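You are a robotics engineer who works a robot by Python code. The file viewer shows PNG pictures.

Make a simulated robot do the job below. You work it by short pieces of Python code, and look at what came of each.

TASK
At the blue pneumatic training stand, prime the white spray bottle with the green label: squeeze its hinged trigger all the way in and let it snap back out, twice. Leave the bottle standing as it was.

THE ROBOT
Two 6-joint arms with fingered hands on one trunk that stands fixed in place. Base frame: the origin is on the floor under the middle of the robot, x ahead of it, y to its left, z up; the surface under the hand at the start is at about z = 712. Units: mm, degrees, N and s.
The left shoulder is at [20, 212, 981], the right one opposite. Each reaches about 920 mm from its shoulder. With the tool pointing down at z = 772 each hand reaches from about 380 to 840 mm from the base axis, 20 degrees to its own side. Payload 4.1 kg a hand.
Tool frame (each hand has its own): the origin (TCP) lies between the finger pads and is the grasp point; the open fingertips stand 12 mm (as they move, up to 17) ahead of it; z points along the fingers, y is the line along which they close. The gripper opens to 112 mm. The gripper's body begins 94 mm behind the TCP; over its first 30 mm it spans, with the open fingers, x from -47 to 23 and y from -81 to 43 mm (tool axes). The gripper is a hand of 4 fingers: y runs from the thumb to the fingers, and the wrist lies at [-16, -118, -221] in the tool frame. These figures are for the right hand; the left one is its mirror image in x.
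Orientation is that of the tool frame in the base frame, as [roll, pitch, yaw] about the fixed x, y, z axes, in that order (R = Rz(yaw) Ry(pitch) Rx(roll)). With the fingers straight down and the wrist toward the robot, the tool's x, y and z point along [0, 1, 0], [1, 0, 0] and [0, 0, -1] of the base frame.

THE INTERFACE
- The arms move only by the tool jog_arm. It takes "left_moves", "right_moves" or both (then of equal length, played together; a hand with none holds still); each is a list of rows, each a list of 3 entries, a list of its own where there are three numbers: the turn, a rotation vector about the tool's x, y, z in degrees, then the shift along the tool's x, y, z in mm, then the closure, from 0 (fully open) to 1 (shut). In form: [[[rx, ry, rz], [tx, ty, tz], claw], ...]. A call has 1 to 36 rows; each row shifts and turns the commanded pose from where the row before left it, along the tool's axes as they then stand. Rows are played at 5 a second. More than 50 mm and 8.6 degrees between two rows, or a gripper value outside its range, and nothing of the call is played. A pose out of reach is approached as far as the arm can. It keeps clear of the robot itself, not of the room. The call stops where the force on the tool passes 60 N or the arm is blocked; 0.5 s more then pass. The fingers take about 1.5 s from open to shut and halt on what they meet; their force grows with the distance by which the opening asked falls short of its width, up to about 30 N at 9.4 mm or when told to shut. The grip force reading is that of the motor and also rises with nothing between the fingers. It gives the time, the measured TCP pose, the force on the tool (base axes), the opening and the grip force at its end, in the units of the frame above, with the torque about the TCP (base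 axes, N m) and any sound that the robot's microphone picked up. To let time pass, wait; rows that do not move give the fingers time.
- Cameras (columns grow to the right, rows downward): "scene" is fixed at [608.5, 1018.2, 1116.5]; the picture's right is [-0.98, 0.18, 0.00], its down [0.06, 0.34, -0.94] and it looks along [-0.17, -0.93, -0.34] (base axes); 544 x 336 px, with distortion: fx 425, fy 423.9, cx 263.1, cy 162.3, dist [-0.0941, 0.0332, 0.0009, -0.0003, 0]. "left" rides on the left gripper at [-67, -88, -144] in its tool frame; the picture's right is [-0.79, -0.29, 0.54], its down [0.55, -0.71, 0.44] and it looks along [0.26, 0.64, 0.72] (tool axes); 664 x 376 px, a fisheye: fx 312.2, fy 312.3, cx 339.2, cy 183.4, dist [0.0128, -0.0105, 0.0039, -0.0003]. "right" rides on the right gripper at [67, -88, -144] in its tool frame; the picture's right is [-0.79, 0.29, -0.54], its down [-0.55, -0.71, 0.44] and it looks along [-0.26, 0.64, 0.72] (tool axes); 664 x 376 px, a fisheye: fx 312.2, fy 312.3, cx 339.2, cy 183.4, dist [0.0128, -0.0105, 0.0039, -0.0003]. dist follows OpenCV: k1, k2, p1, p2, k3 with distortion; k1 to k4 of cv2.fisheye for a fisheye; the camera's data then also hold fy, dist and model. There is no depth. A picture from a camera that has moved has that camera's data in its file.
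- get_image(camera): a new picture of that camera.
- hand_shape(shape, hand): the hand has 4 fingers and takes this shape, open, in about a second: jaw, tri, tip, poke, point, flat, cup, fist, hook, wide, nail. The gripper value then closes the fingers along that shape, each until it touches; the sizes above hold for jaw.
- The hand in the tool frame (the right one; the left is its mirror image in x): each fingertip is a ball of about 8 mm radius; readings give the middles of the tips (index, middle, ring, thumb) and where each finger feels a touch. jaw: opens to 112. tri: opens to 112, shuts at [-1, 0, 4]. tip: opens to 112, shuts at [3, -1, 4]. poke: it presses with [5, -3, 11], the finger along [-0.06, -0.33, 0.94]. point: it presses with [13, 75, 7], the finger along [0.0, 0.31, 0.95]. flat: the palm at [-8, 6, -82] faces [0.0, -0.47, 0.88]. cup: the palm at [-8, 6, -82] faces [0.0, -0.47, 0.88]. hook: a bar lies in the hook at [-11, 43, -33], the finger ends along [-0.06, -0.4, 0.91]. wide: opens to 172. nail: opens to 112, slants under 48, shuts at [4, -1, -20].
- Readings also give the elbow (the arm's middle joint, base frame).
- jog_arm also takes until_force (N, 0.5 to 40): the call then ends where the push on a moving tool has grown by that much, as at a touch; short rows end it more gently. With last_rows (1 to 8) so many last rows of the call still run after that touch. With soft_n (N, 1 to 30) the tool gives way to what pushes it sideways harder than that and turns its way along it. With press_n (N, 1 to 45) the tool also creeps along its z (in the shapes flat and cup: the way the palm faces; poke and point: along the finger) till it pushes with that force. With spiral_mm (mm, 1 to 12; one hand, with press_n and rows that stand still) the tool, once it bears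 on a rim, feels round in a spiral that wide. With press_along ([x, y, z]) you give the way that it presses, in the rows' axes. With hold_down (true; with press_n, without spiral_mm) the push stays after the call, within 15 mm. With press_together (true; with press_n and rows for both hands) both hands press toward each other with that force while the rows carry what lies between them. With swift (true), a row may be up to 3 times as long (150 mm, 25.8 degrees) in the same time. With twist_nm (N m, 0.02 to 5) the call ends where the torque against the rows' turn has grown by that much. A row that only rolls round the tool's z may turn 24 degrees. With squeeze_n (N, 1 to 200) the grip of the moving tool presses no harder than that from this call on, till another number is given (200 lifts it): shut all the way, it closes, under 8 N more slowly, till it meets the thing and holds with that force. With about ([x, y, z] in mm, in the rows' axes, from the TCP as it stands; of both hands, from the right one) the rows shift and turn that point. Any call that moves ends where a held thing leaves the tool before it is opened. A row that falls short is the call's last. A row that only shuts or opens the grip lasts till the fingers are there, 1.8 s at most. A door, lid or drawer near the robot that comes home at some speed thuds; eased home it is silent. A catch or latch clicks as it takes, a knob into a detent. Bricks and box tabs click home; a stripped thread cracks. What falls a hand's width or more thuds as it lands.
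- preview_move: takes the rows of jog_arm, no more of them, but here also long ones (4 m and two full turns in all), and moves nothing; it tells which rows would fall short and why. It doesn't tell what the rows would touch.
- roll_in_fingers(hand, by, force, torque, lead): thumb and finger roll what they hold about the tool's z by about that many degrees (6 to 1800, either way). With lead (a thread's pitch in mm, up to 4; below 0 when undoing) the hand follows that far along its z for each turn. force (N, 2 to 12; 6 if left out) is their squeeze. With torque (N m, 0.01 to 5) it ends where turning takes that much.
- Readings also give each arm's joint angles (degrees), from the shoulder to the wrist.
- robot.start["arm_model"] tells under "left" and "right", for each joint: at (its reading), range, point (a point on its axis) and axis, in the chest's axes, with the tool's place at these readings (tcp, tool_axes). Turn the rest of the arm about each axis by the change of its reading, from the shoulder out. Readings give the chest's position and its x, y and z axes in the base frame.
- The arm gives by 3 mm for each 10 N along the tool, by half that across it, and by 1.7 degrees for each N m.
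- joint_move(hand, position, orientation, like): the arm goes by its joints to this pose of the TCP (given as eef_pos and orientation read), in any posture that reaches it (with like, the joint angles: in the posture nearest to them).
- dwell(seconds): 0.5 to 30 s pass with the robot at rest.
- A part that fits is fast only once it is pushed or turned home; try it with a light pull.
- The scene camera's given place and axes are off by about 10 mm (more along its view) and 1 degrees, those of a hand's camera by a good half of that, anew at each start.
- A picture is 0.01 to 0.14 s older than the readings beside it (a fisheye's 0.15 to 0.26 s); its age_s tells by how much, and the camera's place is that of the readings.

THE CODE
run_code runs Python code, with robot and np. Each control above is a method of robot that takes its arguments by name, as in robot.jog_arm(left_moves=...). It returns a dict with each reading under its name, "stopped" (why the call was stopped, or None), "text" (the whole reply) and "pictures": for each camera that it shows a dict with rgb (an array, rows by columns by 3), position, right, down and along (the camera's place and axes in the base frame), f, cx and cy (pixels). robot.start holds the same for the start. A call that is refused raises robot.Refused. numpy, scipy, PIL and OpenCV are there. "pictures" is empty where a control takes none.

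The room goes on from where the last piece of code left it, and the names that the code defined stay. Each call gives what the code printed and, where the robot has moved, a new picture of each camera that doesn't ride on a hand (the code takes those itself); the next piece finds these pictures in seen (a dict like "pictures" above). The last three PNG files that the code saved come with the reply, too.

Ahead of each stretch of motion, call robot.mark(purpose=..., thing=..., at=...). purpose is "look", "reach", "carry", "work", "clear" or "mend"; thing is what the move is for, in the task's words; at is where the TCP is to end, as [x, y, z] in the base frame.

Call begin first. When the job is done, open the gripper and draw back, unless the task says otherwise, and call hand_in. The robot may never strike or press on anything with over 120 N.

Request:
begin()

```text
The code runs in /workdir/runs/start0.
clock: 0.0
left_eef_pos: [296.6, 562.8, 1008.7]
left_orientation: [-179.9, 0.0, 133.0]
left_wrist_force: [-0.6, -0.2, -0.2]
left_ft_torque: [-0.03, 0.03, 0.01]
left_grip_width: 111.6
left_grip_force: 0.0
left_shape: jaw
left_fingertips: [[-12.4, 63.0, 3.4], [11.2, 63.8, 4.4], [33.9, 64.2, 0.0], [0.5, -64.4, 1.2]]
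left_joint angles: [35.6, -11.8, 0.0, 126.4, -48.7, 21.9, 41.2]
left_elbow: [-15.0, 318.9, 1339.6]
right_eef_pos: [491.3, 142.0, 936.1]
right_orientation: [-179.9, 0.0, 133.1]
right_wrist_force: [0.5, -0.4, 0.1]
right_ft_torque: [0.01, 0.03, -0.02]
right_grip_width: 111.5
right_grip_force: 0.1
right_shape: jaw
right_fingertips: [[11.7, 63.2, 4.2], [-10.5, 63.8, 4.5], [-34.7, 64.3, 0.1], [0.0, -63.9, 1.8]]
right_joint angles: [-42.2, 40.6, 0.0, 104.7, -49.9, 16.1, 40.5]
right_elbow: [217.1, -131.5, 1288.2]
chest position: [0.3, -0.4, 981.2]
chest axes: [[1.0, 0.0, 0.0], [0.0, 1.0, 0.0], [0.0, 0.0, 1.0]]
at 0 s; pictures: scene
```

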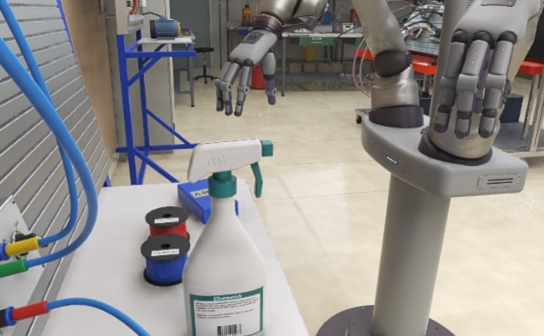

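```python
from PIL import Image
import json
print(robot.start.keys())
print(robot.start['arm_model'])
def save(p,name,scale=2):
    im=Image.fromarray(p['rgb']); im=im.resize((im.width*scale,im.height*scale),Image.LANCZOS); im.save(name)
P={}
for c in ['scene','left','right']:
    r=robot.get_image(camera=c)
    p=r['pictures'][c]; P[c]=p
    print(c,{k:v for k,v in p.items() if k!='rgb'})
    save(p,c+'.png',3 if c=='scene' else 2)
```

```text
dict_keys(['stopped', 'text', 'clock', 'left_eef_pos', 'left_orientation', 'left_wrist_force', 'left_ft_torque', 'left_grip_width', 'left_grip_force', 'left_shape', 'left_fingertips', 'left_joint angles', 'left_elbow', 'right_eef_pos', 'right_orientation', 'right_wrist_force', 'right_ft_torque', 'right_grip_width', 'right_grip_force', 'right_shape', 'right_fingertips', 'right_joint angles', 'right_elbow', 'chest position', 'chest axes', 'pictures', 'arm_model'])
{'left': {'at': [35.57, -11.78, 0.0, 126.38, -48.71, 21.88, 41.16], 'range': [[-129.0, 129.0], [-84.0, 118.0], [0.0, 0.0], [2.0, 147.0], [-164.0, 164.0], [-115.0, 115.0], [-172.0, 172.0]], 'point': [[20.0, 156.6, -151.4], [20.0, 211.9, 0.0], [1.5, 236.9, 107.2], [-12.9, 317.3, 357.3], [65.9, 368.7, 333.9], [199.0, 493.2, 249.3], [229.8, 521.9, 193.4]], 'axis': [[0.0, 0.3429, 0.9394], [-0.5817, 0.7641, -0.2789], [0.0, 0.0, 0.0], [-0.5817, 0.7641, -0.2789], [-0.7396, -0.3541, 0.5724], [-0.1295, 0.9094, 0.3953], [-0.4401, -0.4099, 0.7989]], 'slides': [False, False, False, False, False, False, False], 'tcp': [296.7, 561.6, 27.9], 'tool_axes': [[-0.6823, 0.7311, -0.0008], [0.7311, 0.6823, -0.0005], [0.0002, -0.0009, -1.0]]}, 'right': {'at': [-42.18, 40.59, 0.0, 104.67, -49.89, 16.08, 40.48], 'range': [[-129.0, 129.0], [-84.0, 118.0], [0.0, 0.0], [2.0, 147.0], [-164.0, 164.0],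 [-115.0, 115.0], [-172.0, 172.0]], 'point': [[20.0, -156.6, -151.4], [20.0, -211.9, 0.0], [73.8, -195.2, 96.4], [219.9, -130.6, 305.4], [280.0, -61.2, 274.2], [416.8, 48.6, 176.3], [447.6, 77.4, 120.3]], 'axis': [[0.0, 0.3429, -0.9394], [-0.6715, 0.6961, 0.2541], [0.0, 0.0, 0.0], [-0.6715, 0.6961, 0.2541], [0.4223, 0.6412, -0.6407], [-0.8983, 0.2015, -0.3904], [0.4393, 0.4111, -0.7987]], 'slides': [False, False, False, False, False, False, False], 'tcp': [491.8, 141.4, -45.1], 'tool_axes': [[-0.6831, 0.7304, 0.0002], [0.7304, 0.6831, -0.0002], [-0.0003, 0.0001, -1.0]]}}
scene {'position': array([ 608.5, 1018.2, 1116.5]), 'right': array([-0.9842,  0.1769,  0.    ]), 'down': array([ 0.0603,  0.3355, -0.9401]), 'along': array([-0.1663, -0.9253, -0.3409]), 'f': 425.0, 'cx': 263.1, 'cy': 162.3, 'fy': 423.9, 'dist': array([-0.0941,  0.0332,  0.0009, -0.0003,  0.    ]), 'model': 'radial', 'age_s': 0.033}
left {'position': array([ 278.4,  452.5, 1152.5]), 'right': array([ 0.3316, -0.7753, -0.5377]), 'down': array([-0.8965, -0.0813, -0.4356]), 'along': array([ 0.294 ,  0.6264, -0.722 ]), 'f': 312.2, 'cx': 339.2, 'cy': 183.4, 'fy': 312.3, 'dist': array([ 0.0128, -0.0105,  0.0039, -0.0003]), 'model': 'fisheye', 'age_s': 0.186}
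right {'position': array([ 381.2,  130.6, 1079.8]), 'right': array([ 0.7508, -0.3835,  0.5378]), 'down': array([-0.1421, -0.8889, -0.4355]), 'along': array([ 0.6451,  0.2506, -0.7218]), 'f': 312.2, 'cx': 339.2, 'cy': 183.4, 'fy': 312.3, 'dist': array([ 0.0128, -0.0105,  0.0039, -0.0003]), 'model': 'fisheye', 'age_s': 0.193}
at 0 s; pictures: scene.png, left.png, right.png
```

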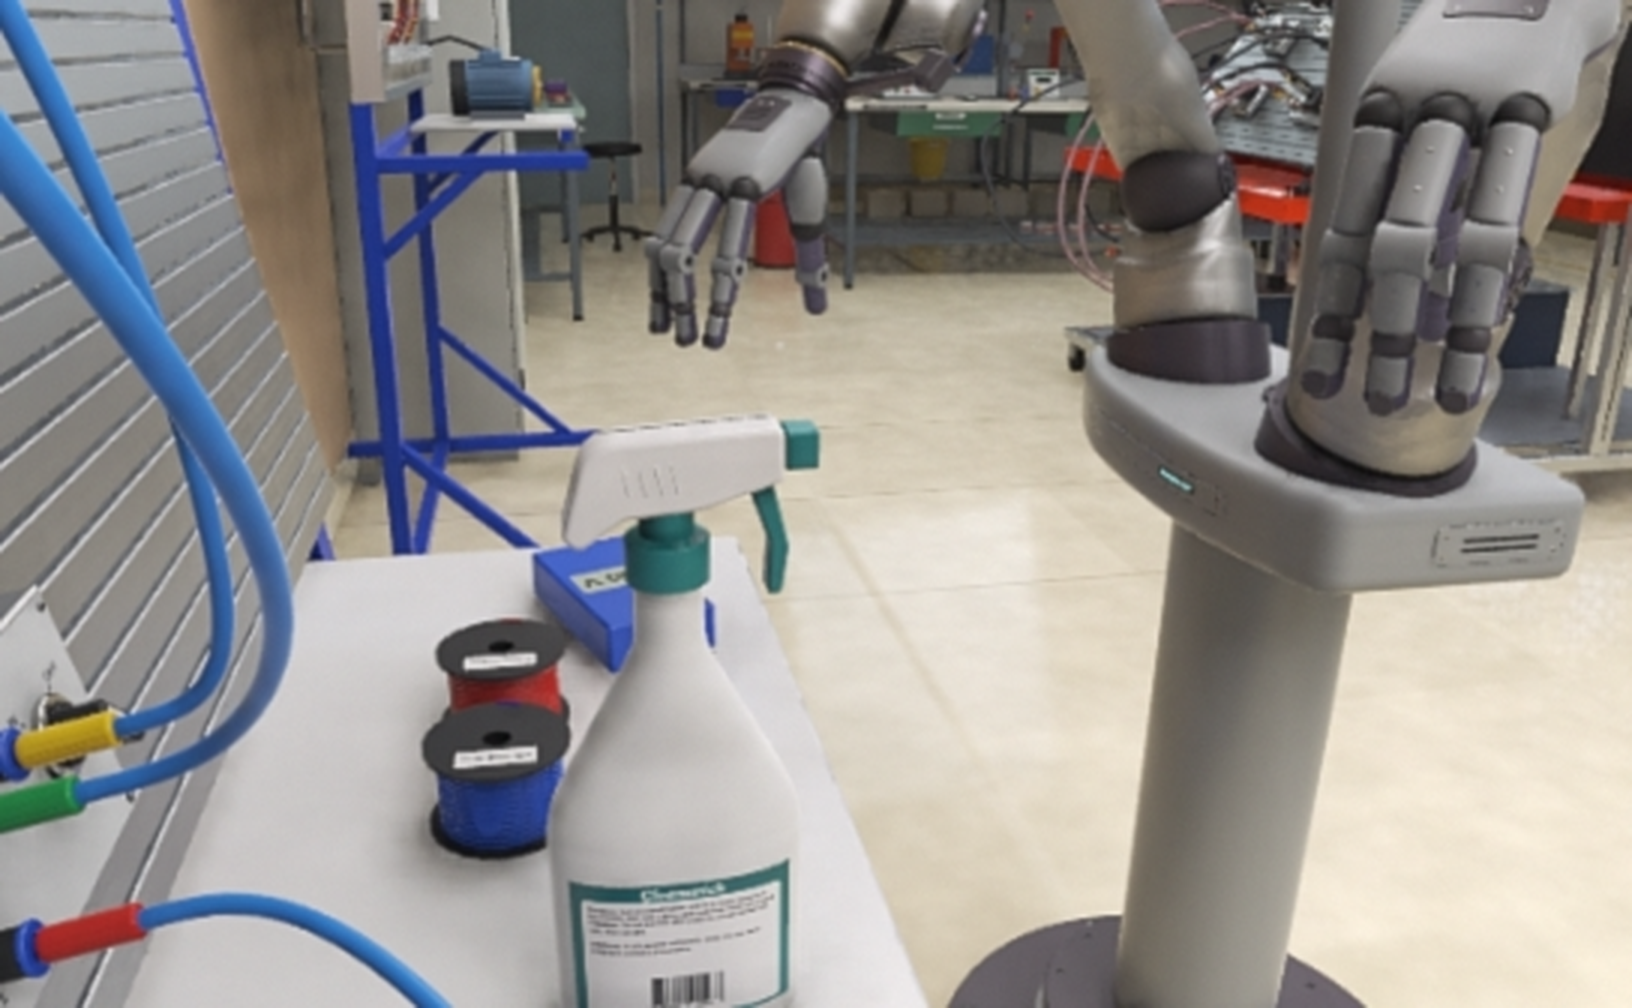

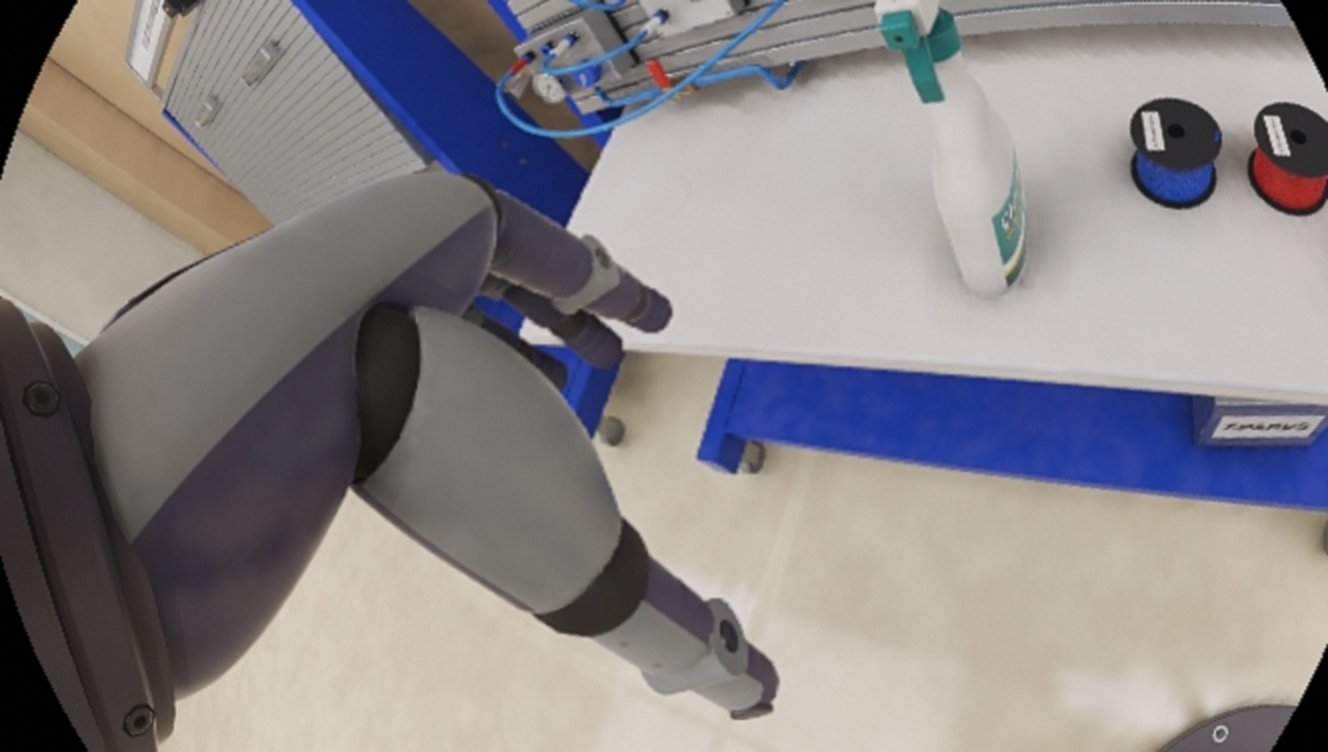

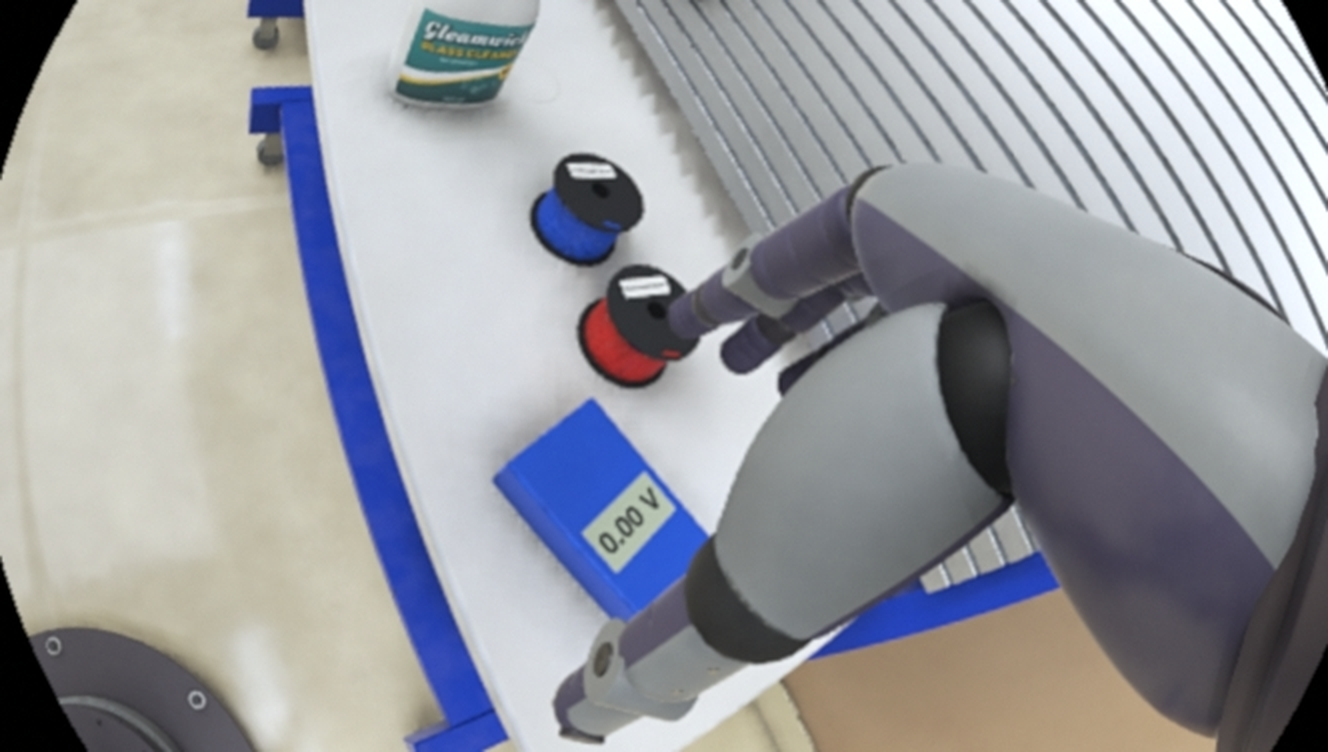

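```python
import cv2
from PIL import ImageDraw
from scipy.spatial.transform import Rotation as Rot
def Kof(p): return np.array([[p['f'],0,p['cx']],[0,p.get('fy',p['f']),p['cy']],[0,0,1.]])
def Rof(p):
    R=np.array([p['right'],p['down'],p['along']],float).T
    u,s,vt=np.linalg.svd(R); return u@vt
def ray(p,uv):
    pt=np.array([[uv]],float)
    if p['model']=='fisheye': n=cv2.fisheye.undistortPoints(pt,Kof(p),np.array(p['dist'],float))[0,0]
    else: n=cv2.undistortPoints(pt,Kof(p),np.array(p['dist'],float))[0,0]
    d=Rof(p)@np.array([n[0],n[1],1.]); return np.array(p['position'],float),d/np.linalg.norm(d)
def proj(p,X):
    X=np.atleast_2d(np.array(X,float)); c=(X-p['position'])@Rof(p)
    if p['model']=='fisheye':
        r=np.hypot(c[:,0],c[:,1]); th=np.arctan2(r,c[:,2]); k=p['dist']
        td=th*(1+k[0]*th**2+k[1]*th**4+k[2]*th**6+k[3]*th**8)
        return np.c_[p['f']*td*c[:,0]/r+p['cx'],p['fy']*td*c[:,1]/r+p['cy']]
    return cv2.projectPoints(c.reshape(-1,1,3),np.zeros(3),np.zeros(3),Kof(p),np.array(p['dist'],float))[0][:,0]
def tri(*obs):
    A=np.zeros((3,3));b=np.zeros(3);rs=[ray(p,uv) for p,uv in obs]
    for o,d in rs:
        M=np.eye(3)-np.outer(d,d);A+=M;b+=M@o
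    X=np.linalg.solve(A,b)
    return X.round(1),[round(float(np.linalg.norm(np.cross(X-o,d))),1) for o,d in rs]
def onz(p,uv,z):
    o,d=ray(p,uv);return (o+d*(z-o[2])/d[2]).round(1)
def crop(p,box,name,s=8,step=10,pts=None):
    x0,y0,x1,y1=box
    im=Image.fromarray(p['rgb']).crop(box).resize(((x1-x0)*s,(y1-y0)*s),Image.BICUBIC)
    d=ImageDraw.Draw(im)
    for x in range((x0//step+1)*step,x1,step):
        X=(x-x0+.5)*s; d.line([X,0,X,8],fill='red'); d.text((X+2,8),str(x),fill='red')
        for y in range((y0//step+1)*step,y1,step):
            Y=(y-y0+.5)*s; d.ellipse([X-1,Y-1,X+1,Y+1],fill='red')
    for y in range((y0//step+1)*step,y1,step):
        Y=(y-y0+.5)*s; d.line([0,Y,8,Y],fill='red'); d.text((10,Y-5),str(y),fill='red')
    if pts is not None:
        for u,v in pts:
            X=(u-x0+.5)*s;Y=(v-y0+.5)*s; d.ellipse([X-3,Y-3,X+3,Y+3],outline='yellow')
    im.save(name)
crop(P['scene'],(170,125,290,225),'a.png',10)
crop(P['left'],(420,0,530,160),'b.png',7)
crop(P['right'],(180,0,360,200),'c.png',5)
```

```text
at 0 s; pictures: a.png, b.png, c.png
```

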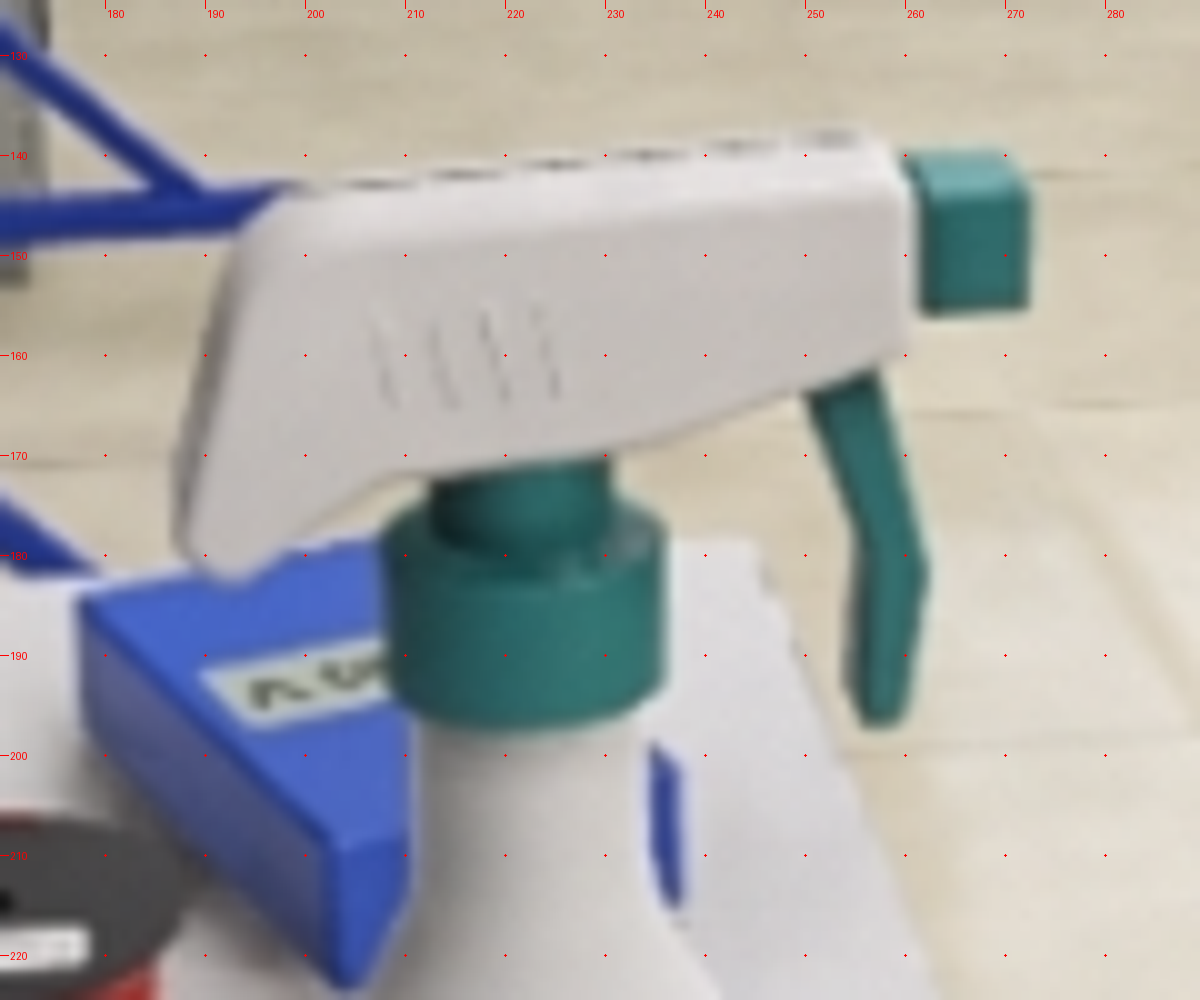

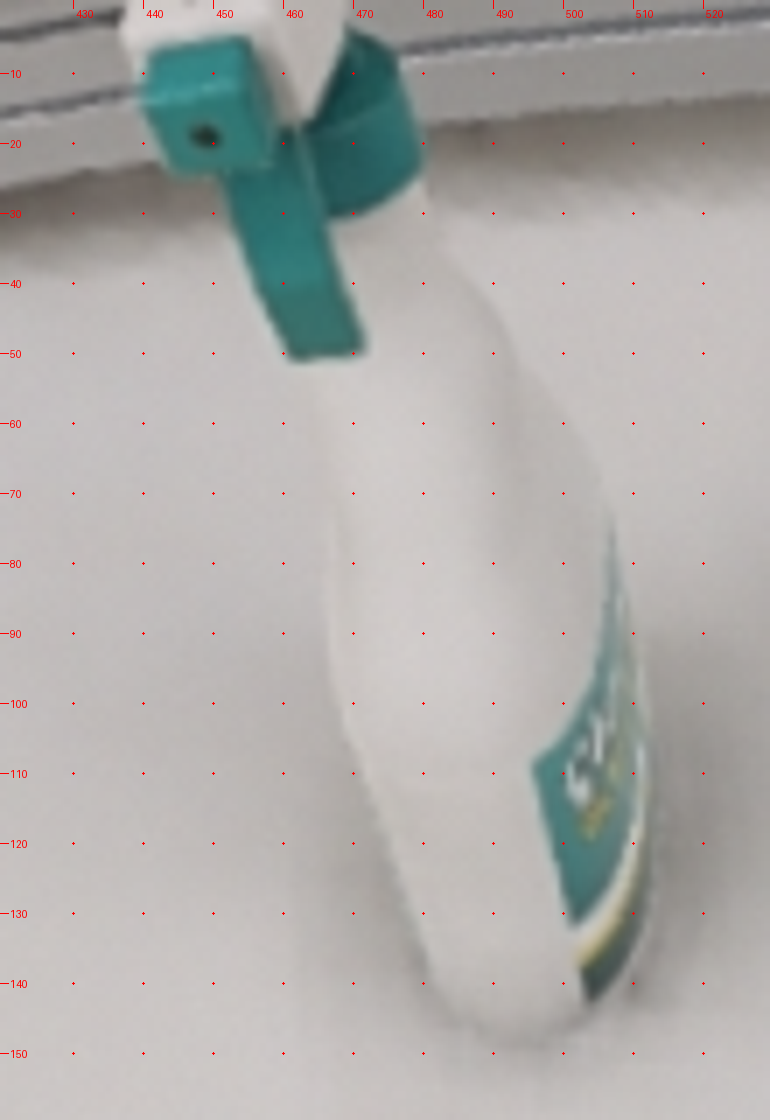

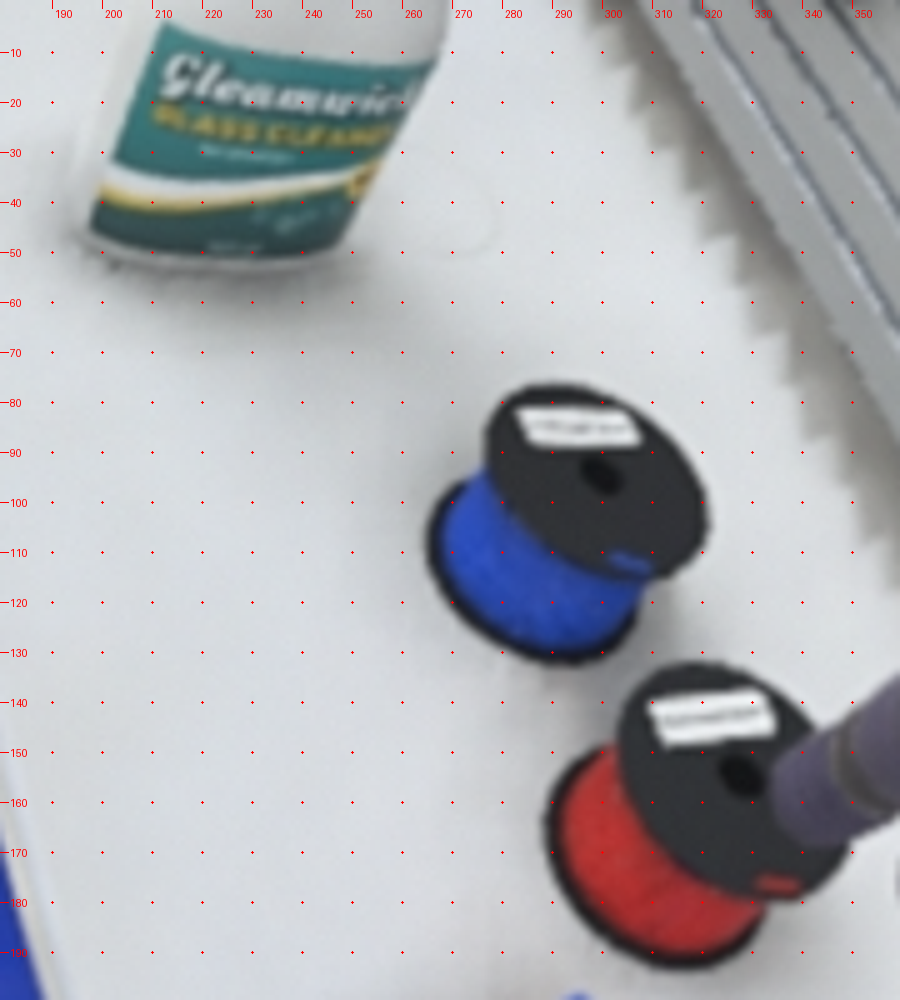

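```python
S,L,Rr=P['scene'],P['left'],P['right']
print('nozzle front',tri((S,(271.3,147.5)),(L,(449,19))))
print('trig tip',tri((S,(258.5,195)),(L,(466.5,50.5))))
print('trig knee',tri((S,(261.5,180)),(L,(462.5,39))))
print('blue hole',tri((S,(165.5,245.7)),(L,(588,65.3)),(Rr,(299.7,95))), tri((L,(588,65.3)),(Rr,(299.7,95))))
print('red hole',tri((S,(166.5,215)),(L,(648.5,68)),(Rr,(328,154.5))), tri((L,(648.5,68)),(Rr,(328,154.5))))
st=robot.start
def pose(r,h):
    return np.array(r[h+'_eef_pos'],float),Rot.from_euler('xyz',r[h+'_orientation'],degrees=True).as_matrix()
pts=[]
for h in ['left','right']:
    t,R=pose(st,h); X=t+np.array(st[h+'_fingertips'])@R.T; print(h,X.round(1),proj(S,X).round(1)); pts+=list(proj(S,X))
crop(S,(200,60,300,130),'a.png',10,pts=pts)
crop(S,(420,70,530,160),'b.png',10,pts=pts)
crop(S,(120,180,290,336),'c.png',6)
```

```text
nozzle front (array([522. , 549.4, 970.9]), [11.0, 11.0])
trig tip (array([539.3, 551.8, 912.1]), [12.0, 12.0])
trig knee (array([535.4, 550.2, 931.6]), [12.6, 12.6])
blue hole (array([664.3, 396.8, 762.9]), [10.6, 12.8, 2.6]) (array([659.1, 391.7, 775.2]), [6.2, 6.2])
red hole (array([666.7, 287.1, 763.4]), [10.6, 11.0, 0.4]) (array([664.7, 284.9, 772.6]), [5.1, 5.1])
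left [[ 351.1  596.7 1005.2]
 [ 335.6  614.5 1004.2]
 [ 320.4  631.4 1008.6]
 [ 249.2  519.2 1007.6]] [[422.1 115.9]
 [443.1 120.2]
 [465.1 119.6]
 [460.6  98. ]]
right [[529.4 193.7 931.8]
 [545.1 177.9 931.5]
 [562.  160.6 935.9]
 [444.6  98.3 934.4]] [[228.7 108. ]
 [220.2 106.8]
 [211.1 103.2]
 [262.4  96.1]]
at 0 s; pictures: a.png, b.png, c.png
```

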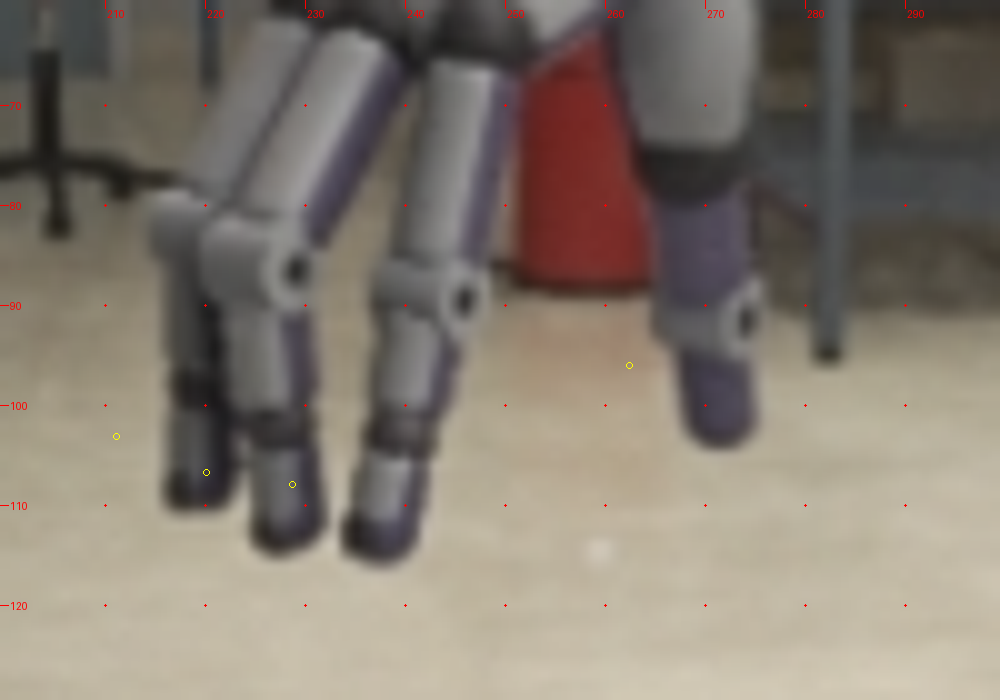

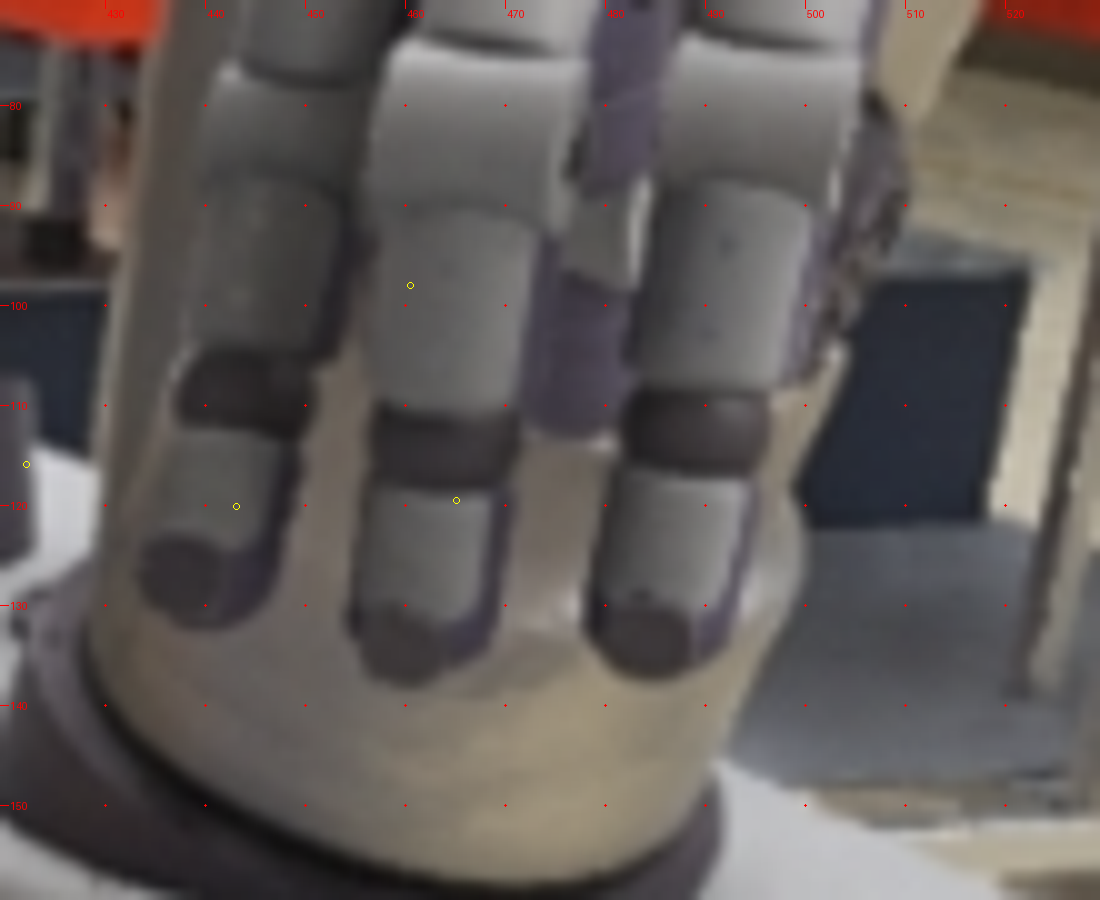

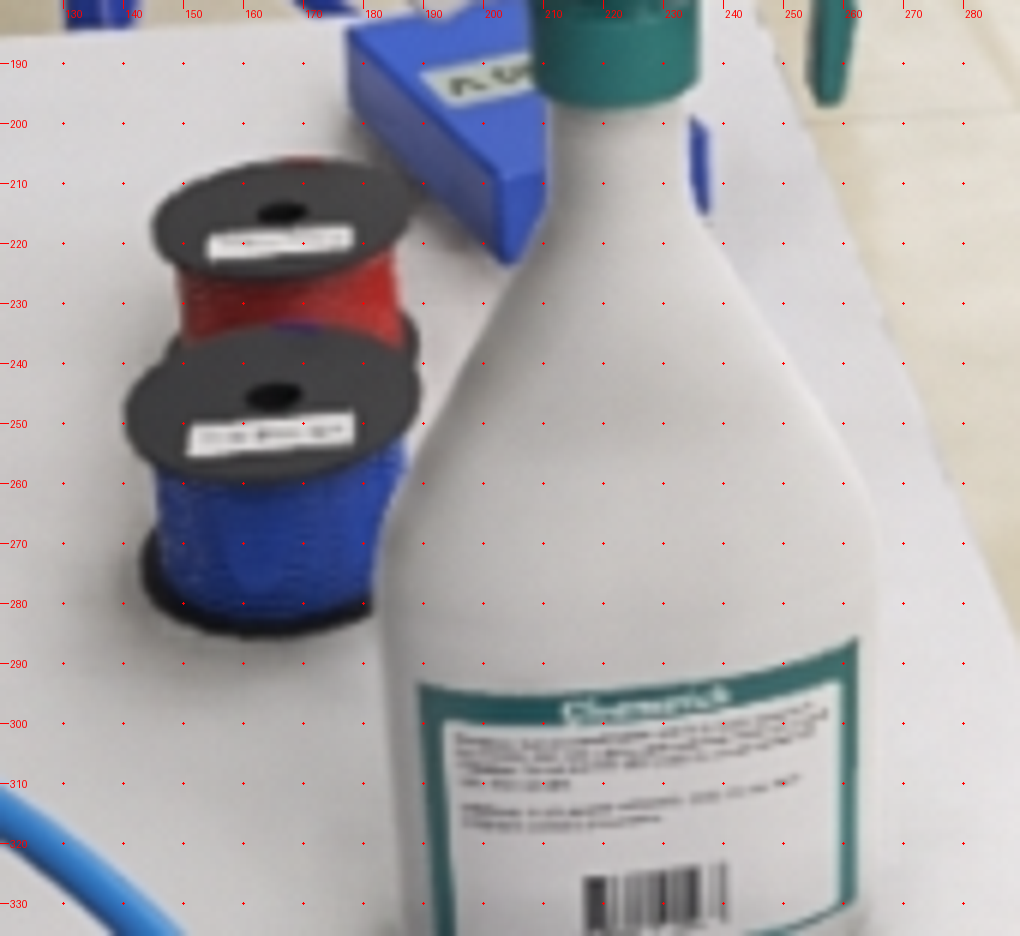

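```python
tipsW={}
for h in ['left','right']:
    t,R=pose(st,h); tipsW[h]=t+np.array(st[h+'_fingertips'])@R.T
    print(h,proj(P[h],tipsW[h]).round(1))
crop(L,(240,110,410,376),'a.png',5,pts=proj(L,tipsW['left']))
crop(Rr,(260,110,430,376),'b.png',5,pts=proj(Rr,tipsW['right']))
crop(L,(550,35,664,120),'c.png',9)
```

```text
left [[327.1 165.2]
 [302.1 183.6]
 [275.3 197.5]
 [372.7 354.1]]
right [[349.9 165.2]
 [374.  182.4]
 [402.4 197.4]
 [302.2 352.5]]
at 0 s; pictures: a.png, b.png, c.png
```

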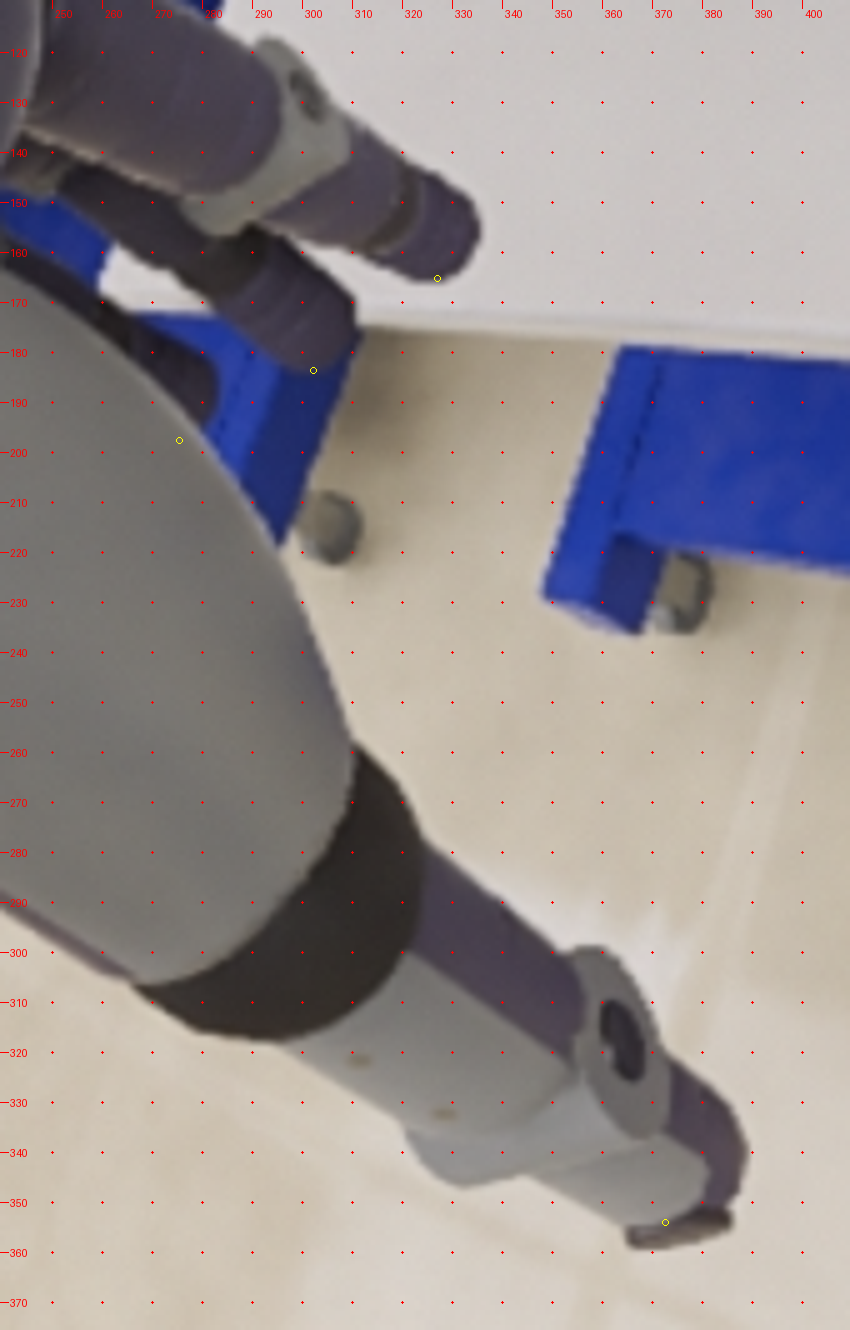

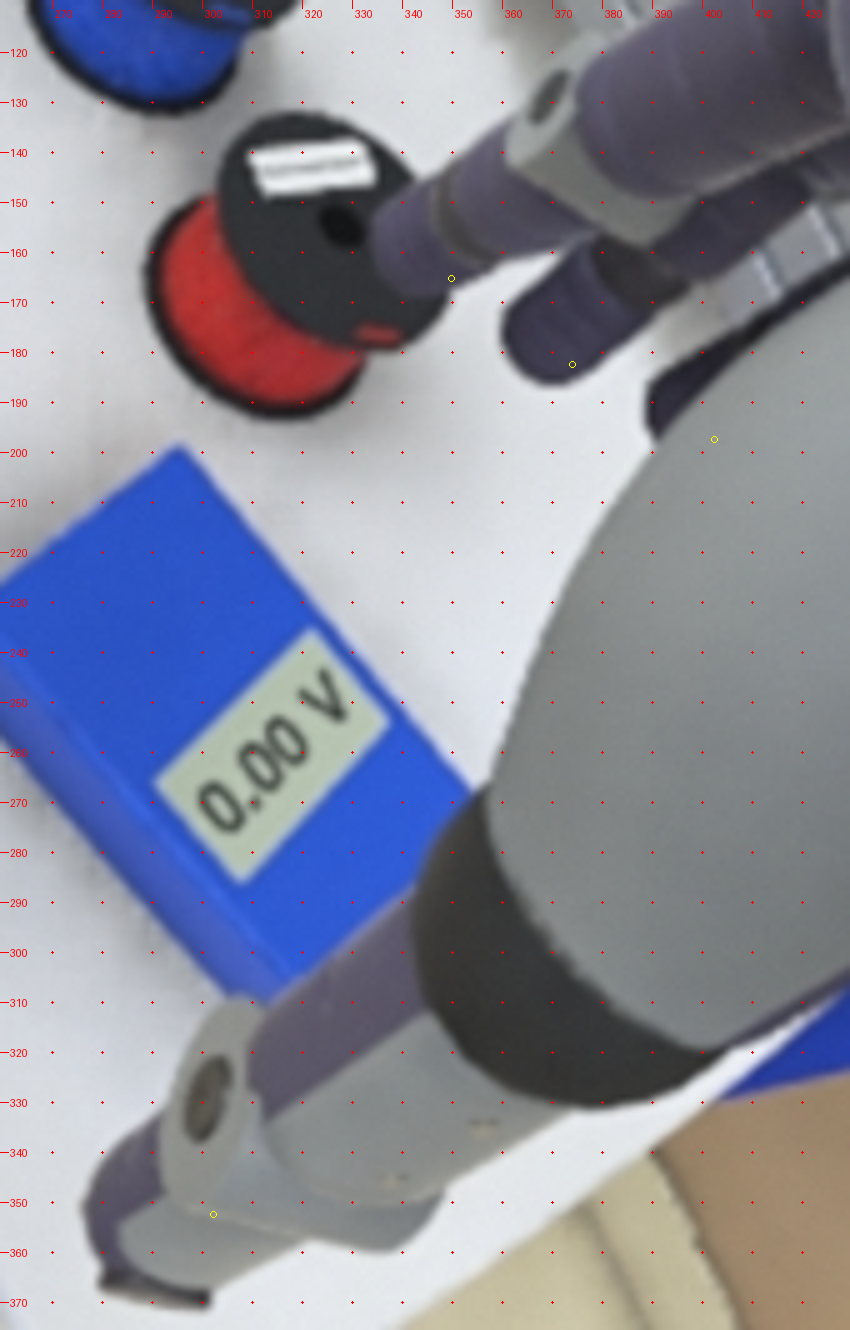

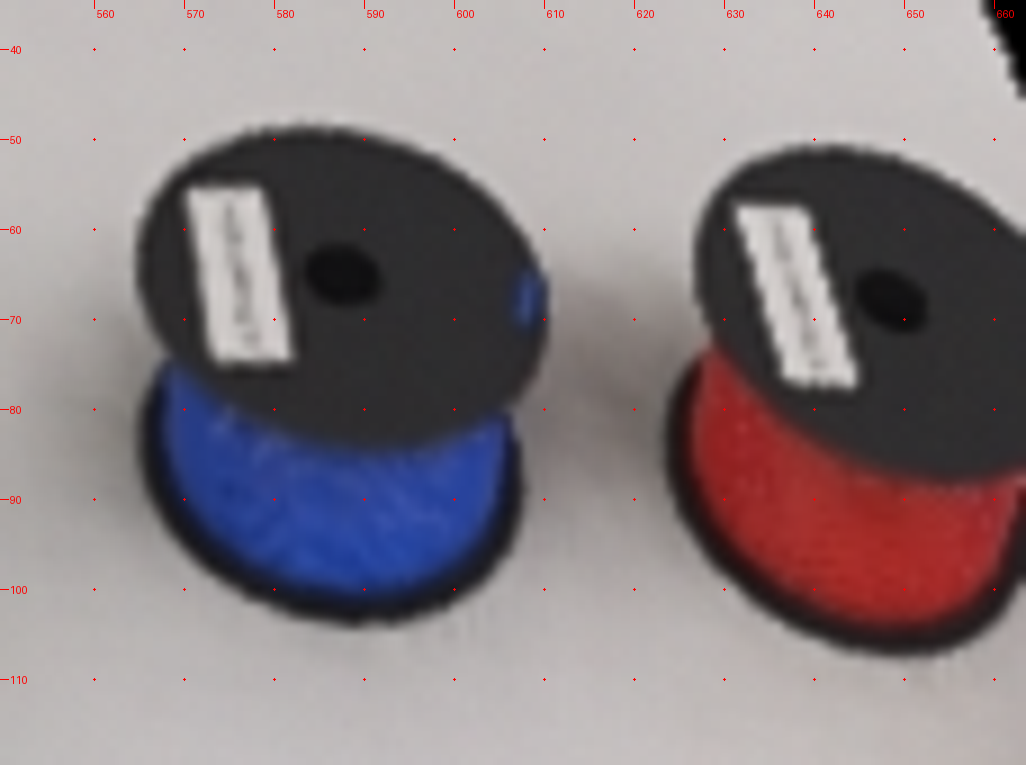

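```python
from scipy.optimize import least_squares
def corr(p,x):
    R=Rof(p); q=dict(p); q['position']=np.array(p['position'],float)+R@x[:3]
    R2=R@Rot.from_rotvec(np.radians(x[3:6])).as_matrix()
    q['right'],q['down'],q['along']=R2.T; return q
pics={'S':(S,0),'L':(L,1),'R':(Rr,2)}
known=[]
for X,uv in zip(tipsW['right'],[(237.7,112),(228.3,111),(219.3,107),(271.2,100.3)]): known.append(('S',X,uv,1.0))
for X,uv in zip(tipsW['left'],[(440.5,125.3),(462.3,130.5),(485.8,129.7),(477,107)]): known.append(('S',X,uv,1.5))
for X,uv in zip(tipsW['left'],[(325,155.5),(300,173.5),(273,188),(374,342)]): known.append(('L',X,uv,3))
for X,uv in zip(tipsW['right'],[(344.5,158),(370.5,175.5),(399,190),(291,353)]): known.append(('R',X,uv,3))
feat={'nozzle':{'S':(271.3,148.5),'L':(449,19)},
'tip':{'S':(258.8,195),'L':(466.3,50.5)},
'bh':{'S':(165,245.5),'L':(587.7,65),'R':(299.7,95)},
'rh':{'S':(166.5,215),'L':(648.5,68),'R':(328,154.7)},
'l1':{'L':(495.7,108.5),'R':(212,4)},'l2':{'L':(501.3,131.5),'R':(202,31.5)},'l3':{'L':(503.3,142.5),'R':(197.5,45.5)}}
for i,(a,b,c) in enumerate(zip([(570.3,55.5),(578.5,55.3),(582,74.5),(573.3,74.7),(631,57.3),(639,57.7),(644.7,77.5),(636.7,77)],
  [(304.5,81.3),(308,88.3),(286,88.5),(282.5,80.8),(332,137.8),(335,146.5),(312,149),(308.8,140)],
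  [(150.7,255.3),(151.7,250.5),(178.3,248.3),(178.5,253.3),(154,222.5),(154.3,218.8),(178,217),(178.3,220.7)])):
    feat['c%d'%i]={'L':a,'R':b,'S':c}
def BA(pics,known,feat):
    names=list(feat)
    X0=np.array([tri(*[(pics[k][0],uv) for k,uv in feat[n].items()])[0] for n in names])
    sig=np.array([8,8,12,.8,.8,.8]+[4,4,4,.5,.5,.5]*2)
    def res(x):
        C={k:corr(p,x[6*i:6*i+6]) for k,(p,i) in pics.items()}
        r=list(x[:18]/sig)
        for k,X,uv,s in known: r+=list((proj(C[k],X)[0]-uv)/s)
        for j,n in enumerate(names):
            for k,uv in feat[n].items(): r+=list((proj(C[k],x[18+3*j:21+3*j])[0]-uv)/0.7)
        return np.array(r)
    s=least_squares(res,np.r_[np.zeros(18),X0.ravel()])
    cov=np.linalg.inv(s.jac.T@s.jac); sd=np.sqrt(np.diag(cov))
    print('cams',s.x[:18].reshape(3,6).round(2),'cost',s.cost); print(s.fun[18:18+2*len(known)].round(1))
    F={}
    for j,n in enumerate(names):
        F[n]=s.x[18+3*j:21+3*j]; print(n,F[n].round(1),sd[18+3*j:21+3*j].round(1))
    return s.x[:18].reshape(3,6),F
cx,F=BA(pics,known,feat)
Sc,Lc,Rc=corr(S,cx[0]),corr(L,cx[1]),corr(Rr,cx[2])
```

```text
cams [[-9.6  -7.41 14.74  0.24 -0.47 -0.78]
 [-0.04  4.69  0.05 -0.62  0.2   0.06]
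 [ 2.96  2.97  6.59 -0.36  0.44  0.36]] cost 10.551498654688613
[-0.5  0.2  0.2 -0.2 -0.   0.  -0.  -0.1 -0.2  0.  -0.1 -0.2 -0.3  0.2
  0.4 -0.3  0.4 -0.1  0.4  0.1  0.4 -0.  -0.6  0.3 -0.4  0.1 -0.7  0.2
 -0.4  0.4  0.7 -0.3]
nozzle [528.2 547.  970. ] [1.7 1.3 1.3]
tip [542.4 547.  913. ] [1.8 1.4 1.4]
bh [669.4 389.5 761.8] [1.9 1.9 1.9]
rh [671.9 279.7 762. ] [1.8 1.9 1.9]
l1 [537.5 531.  811.4] [2.4 1.6 2.9]
l2 [537.7 530.9 756.1] [2.5 1.8 3.3]
l3 [538.5 531.9 724.5] [2.6 1.9 3.6]
c0 [689.7 417.9 763. ] [2.  1.9 2. ]
c1 [690.  403.1 763. ] [2.  1.9 2. ]
c2 [648.  401.7 762.2] [1.8 1.9 1.9]
c3 [647.2 416.9 762.4] [1.9 1.9 1.9]
c4 [693.  307.1 762.3] [1.8 1.9 1.9]
c5 [693.  292.2 761.8] [1.8 1.9 1.9]
c6 [649.9 291.9 761.8] [1.7 1.8 1.8]
c7 [649.7 306.4 762.2] [1.7 1.8 1.8]
at 0 s; pictures: none, as the robot has not moved
```

```python
for z in [808,811.4,815]:
    a,b=onz(Sc,(189.3,293.5),z),onz(Sc,(262.3,285.7),z); print(z,a,b,np.degrees(np.arctan2(*(a-b)[1::-1])), onz(Rc,(212,4),z),onz(Rc,(266.5,12),z))
print('tip edge',onz(Lc,(460.7,51),913),onz(Lc,(472,50),913))
print('nozzle top',[onz(Lc,uv,977) for uv in [(440,12.5),(455,11),(441,6),(454.5,4.5)]])
for z in [980,983,986]:
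    a,b=onz(Sc,(200,148.5),z),onz(Sc,(257,144.2),z); c,d=onz(Sc,(200,143.3),z),onz(Sc,(255,137.7),z)
    print(a,b,np.degrees(np.arctan2(*(a-b)[1::-1])),c,d,np.degrees(np.arctan2(*(c-d)[1::-1])))
def onplane(p,uv,X0,n):
    o,d=ray(p,uv);return (o+d*((np.array(X0)-o)@n)/(d@n))
# collar: right edge in left cam, both edges in scene
from scipy.optimize import least_squares
def dline(p,uv,c):
    o,d=ray(p,uv); n=np.array([-d[1],d[0]]);n/=np.linalg.norm(n); return (np.array(c)-o[:2])@n
f=lambda x:[abs(dline(Sc,(207.7,186),x[:2]))-x[2],abs(dline(Sc,(236.2,186),x[:2]))-x[2],abs(dline(Lc,(478.5,16),x[:2]))-x[2],abs(dline(Lc,(480,23),x[:2]))-x[2]]
s=least_squares(f,[580,547,15]);print(s.x,s.fun)
print('table edge',[onz(Lc,uv,712) for uv in [(320,175),(500,186),(660,196)]],[onz(Rc,uv,712) for uv in [(153,10),(175,170),(245,345)]])
```

```text
808 [629.3 582.5 808. ] [542.6 579.9 808. ] 1.7176977446835389 [539.3 536.  808. ] [633.9 533.1 808. ]
811.4 [629.2 587.  811.4] [543.4 584.5 811.4] 1.668985231530094 [537.4 530.8 811.4] [630.8 528.  811.4]
815 [629.  591.9 815. ] [544.3 589.3 815. ] 1.758232148787102 [535.3 525.4 815. ] [627.5 522.5 815. ]
tip edge [542.5 553.7 913. ] [542.6 540.2 913. ]
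nozzle top [array([531.6, 554.5, 977. ]), array([530.3, 538.6, 977. ]), array([543.3, 555. , 977. ]), array([542.1, 540.4, 977. ])]
[609.1 567.  980. ] [546.9 560.  980. ] 6.421060823490735 [608.6 548.2 980. ] [545.3 534.7 980. ] 12.039112116022274
[609.2 576.4 983. ] [548.3 569.5 983. ] 6.464074319376811 [608.8 558.  983. ] [546.8 544.7 983. ] 12.107378682604368
[609.4 585.8 986. ] [549.8 579.1 986. ] 6.414040067489345 [608.9 567.8 986. ] [548.3 554.8 986. ] 12.107670256760343
[585.60001577 548.9017691   16.31040855] [ 0.00100162 -0.00053875  0.48872224 -0.48918511]
table edge [array([459.6, 883.6, 712. ]), array([470.5, 529.9, 712. ]), array([480.2, 276.5, 712. ])] [array([468.4, 647.9, 712. ]), array([468.3, 311.5, 712. ]), array([483.1,  82.9, 712. ])]
at 0 s; pictures: none, as the robot has not moved
```

```python
psi=np.radians(2.0); ex=np.array([np.cos(psi),np.sin(psi),0]); ey=np.array([-np.sin(psi),np.cos(psi),0]); ez=np.array([0,0,1.])
B0=np.array([585.6,548.9,0])
def bf(p,uv,off=0):
    X=onplane(p,uv,B0+off*ey,ey); return ((X-B0)@ex).round(1),X[2].round(1),X.round(0)
for n,uv,off in [('back top',(193.5,147),0),('back top2',(197,144.5),0),('back mid',(189.5,160),0),('back low',(186.7,173),0),('back low2',(187.5,179),5),('tail',(193,182.7),11),('under',(208,172),12),('under2',(234,168.5),12),('front low',(260.5,159),12),('front top',(258,144.3),10),
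 ('top back',(200,143.3),-9),('top front',(255,137.7),-9),
 ('noz lo',(272,155.3),7.5),('noz hi',(272.3,143.5),7.5),('trig root f',(257.5,161.5),6.7),('trig root b',(251.5,163.5),6.7),('knee f',(262.3,182),6.7),('knee b',(256.3,181),6.7),('tip f',(260,196.7),6.7),('tip b',(255.5,197),6.7),
 ('collar top',(236,177.5),0),('collar bot',(236,192.5),0),('neck f',(233.7,200),0),('neck b',(211.5,200),0),('neck end',(234.5,215),0),('sh',(250,240),0),('sh2',(264.5,265),0),('body',(265.5,290),0),('body b',(183,280),0)]:
    print(n,bf(Sc,uv,off))
crop(S,(0,0,130,336),'a.png',4,step=20)
crop(L,(200,0,460,120),'b.png',5,step=20)
```

```text
back top (np.float64(30.3), np.float64(976.6), array([616., 550., 977.]))
back top2 (np.float64(26.4), np.float64(979.3), array([612., 550., 979.]))
back mid (np.float64(35.4), np.float64(961.7), array([621., 550., 962.]))
back low (np.float64(39.2), np.float64(946.5), array([625., 550., 946.]))
back low2 (np.float64(38.8), np.float64(941.2), array([624., 555., 941.]))
tail (np.float64(33.1), np.float64(938.8), array([618., 561., 939.]))
under (np.float64(16.2), np.float64(950.7), array([601., 561., 951.]))
under2 (np.float64(-12.6), np.float64(953.0), array([573., 560., 953.]))
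front low (np.float64(-42.5), np.float64(962.4), array([543., 559., 962.]))
front top (np.float64(-39.9), np.float64(979.1), array([545., 558., 979.]))
top back (np.float64(22.6), np.float64(977.7), array([609., 541., 978.]))
top front (np.float64(-40.0), np.float64(981.1), array([546., 539., 981.]))
noz lo (np.float64(-56.6), np.float64(964.4), array([529., 554., 964.]))
noz hi (np.float64(-56.7), np.float64(978.4), array([529., 554., 978.]))
trig root f (np.float64(-40.1), np.float64(957.7), array([545., 554., 958.]))
trig root b (np.float64(-33.2), np.float64(955.7), array([552., 554., 956.]))
knee f (np.float64(-45.9), np.float64(932.2), array([540., 554., 932.]))
knee b (np.float64(-38.8), np.float64(934.0), array([547., 554., 934.]))
tip f (np.float64(-43.3), np.float64(913.9), array([542., 554., 914.]))
tip b (np.float64(-38.0), np.float64(913.9), array([547., 554., 914.]))
collar top (np.float64(-16.4), np.float64(937.2), array([569., 548., 937.]))
collar bot (np.float64(-16.1), np.float64(918.4), array([569., 548., 918.]))
neck f (np.float64(-13.3), np.float64(909.0), array([572., 548., 909.]))
neck b (np.float64(12.6), np.float64(911.1), array([598., 549., 911.]))
neck end (np.float64(-14.0), np.float64(889.4), array([572., 548., 889.]))
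sh (np.float64(-32.6), np.float64(853.5), array([553., 548., 853.]))
sh2 (np.float64(-51.2), np.float64(815.2), array([534., 547., 815.]))
body (np.float64(-53.0), np.float64(776.5), array([533., 547., 777.]))
body b (np.float64(51.4), np.float64(805.3), array([637., 551., 805.]))
at 0 s; pictures: a.png, b.png
```

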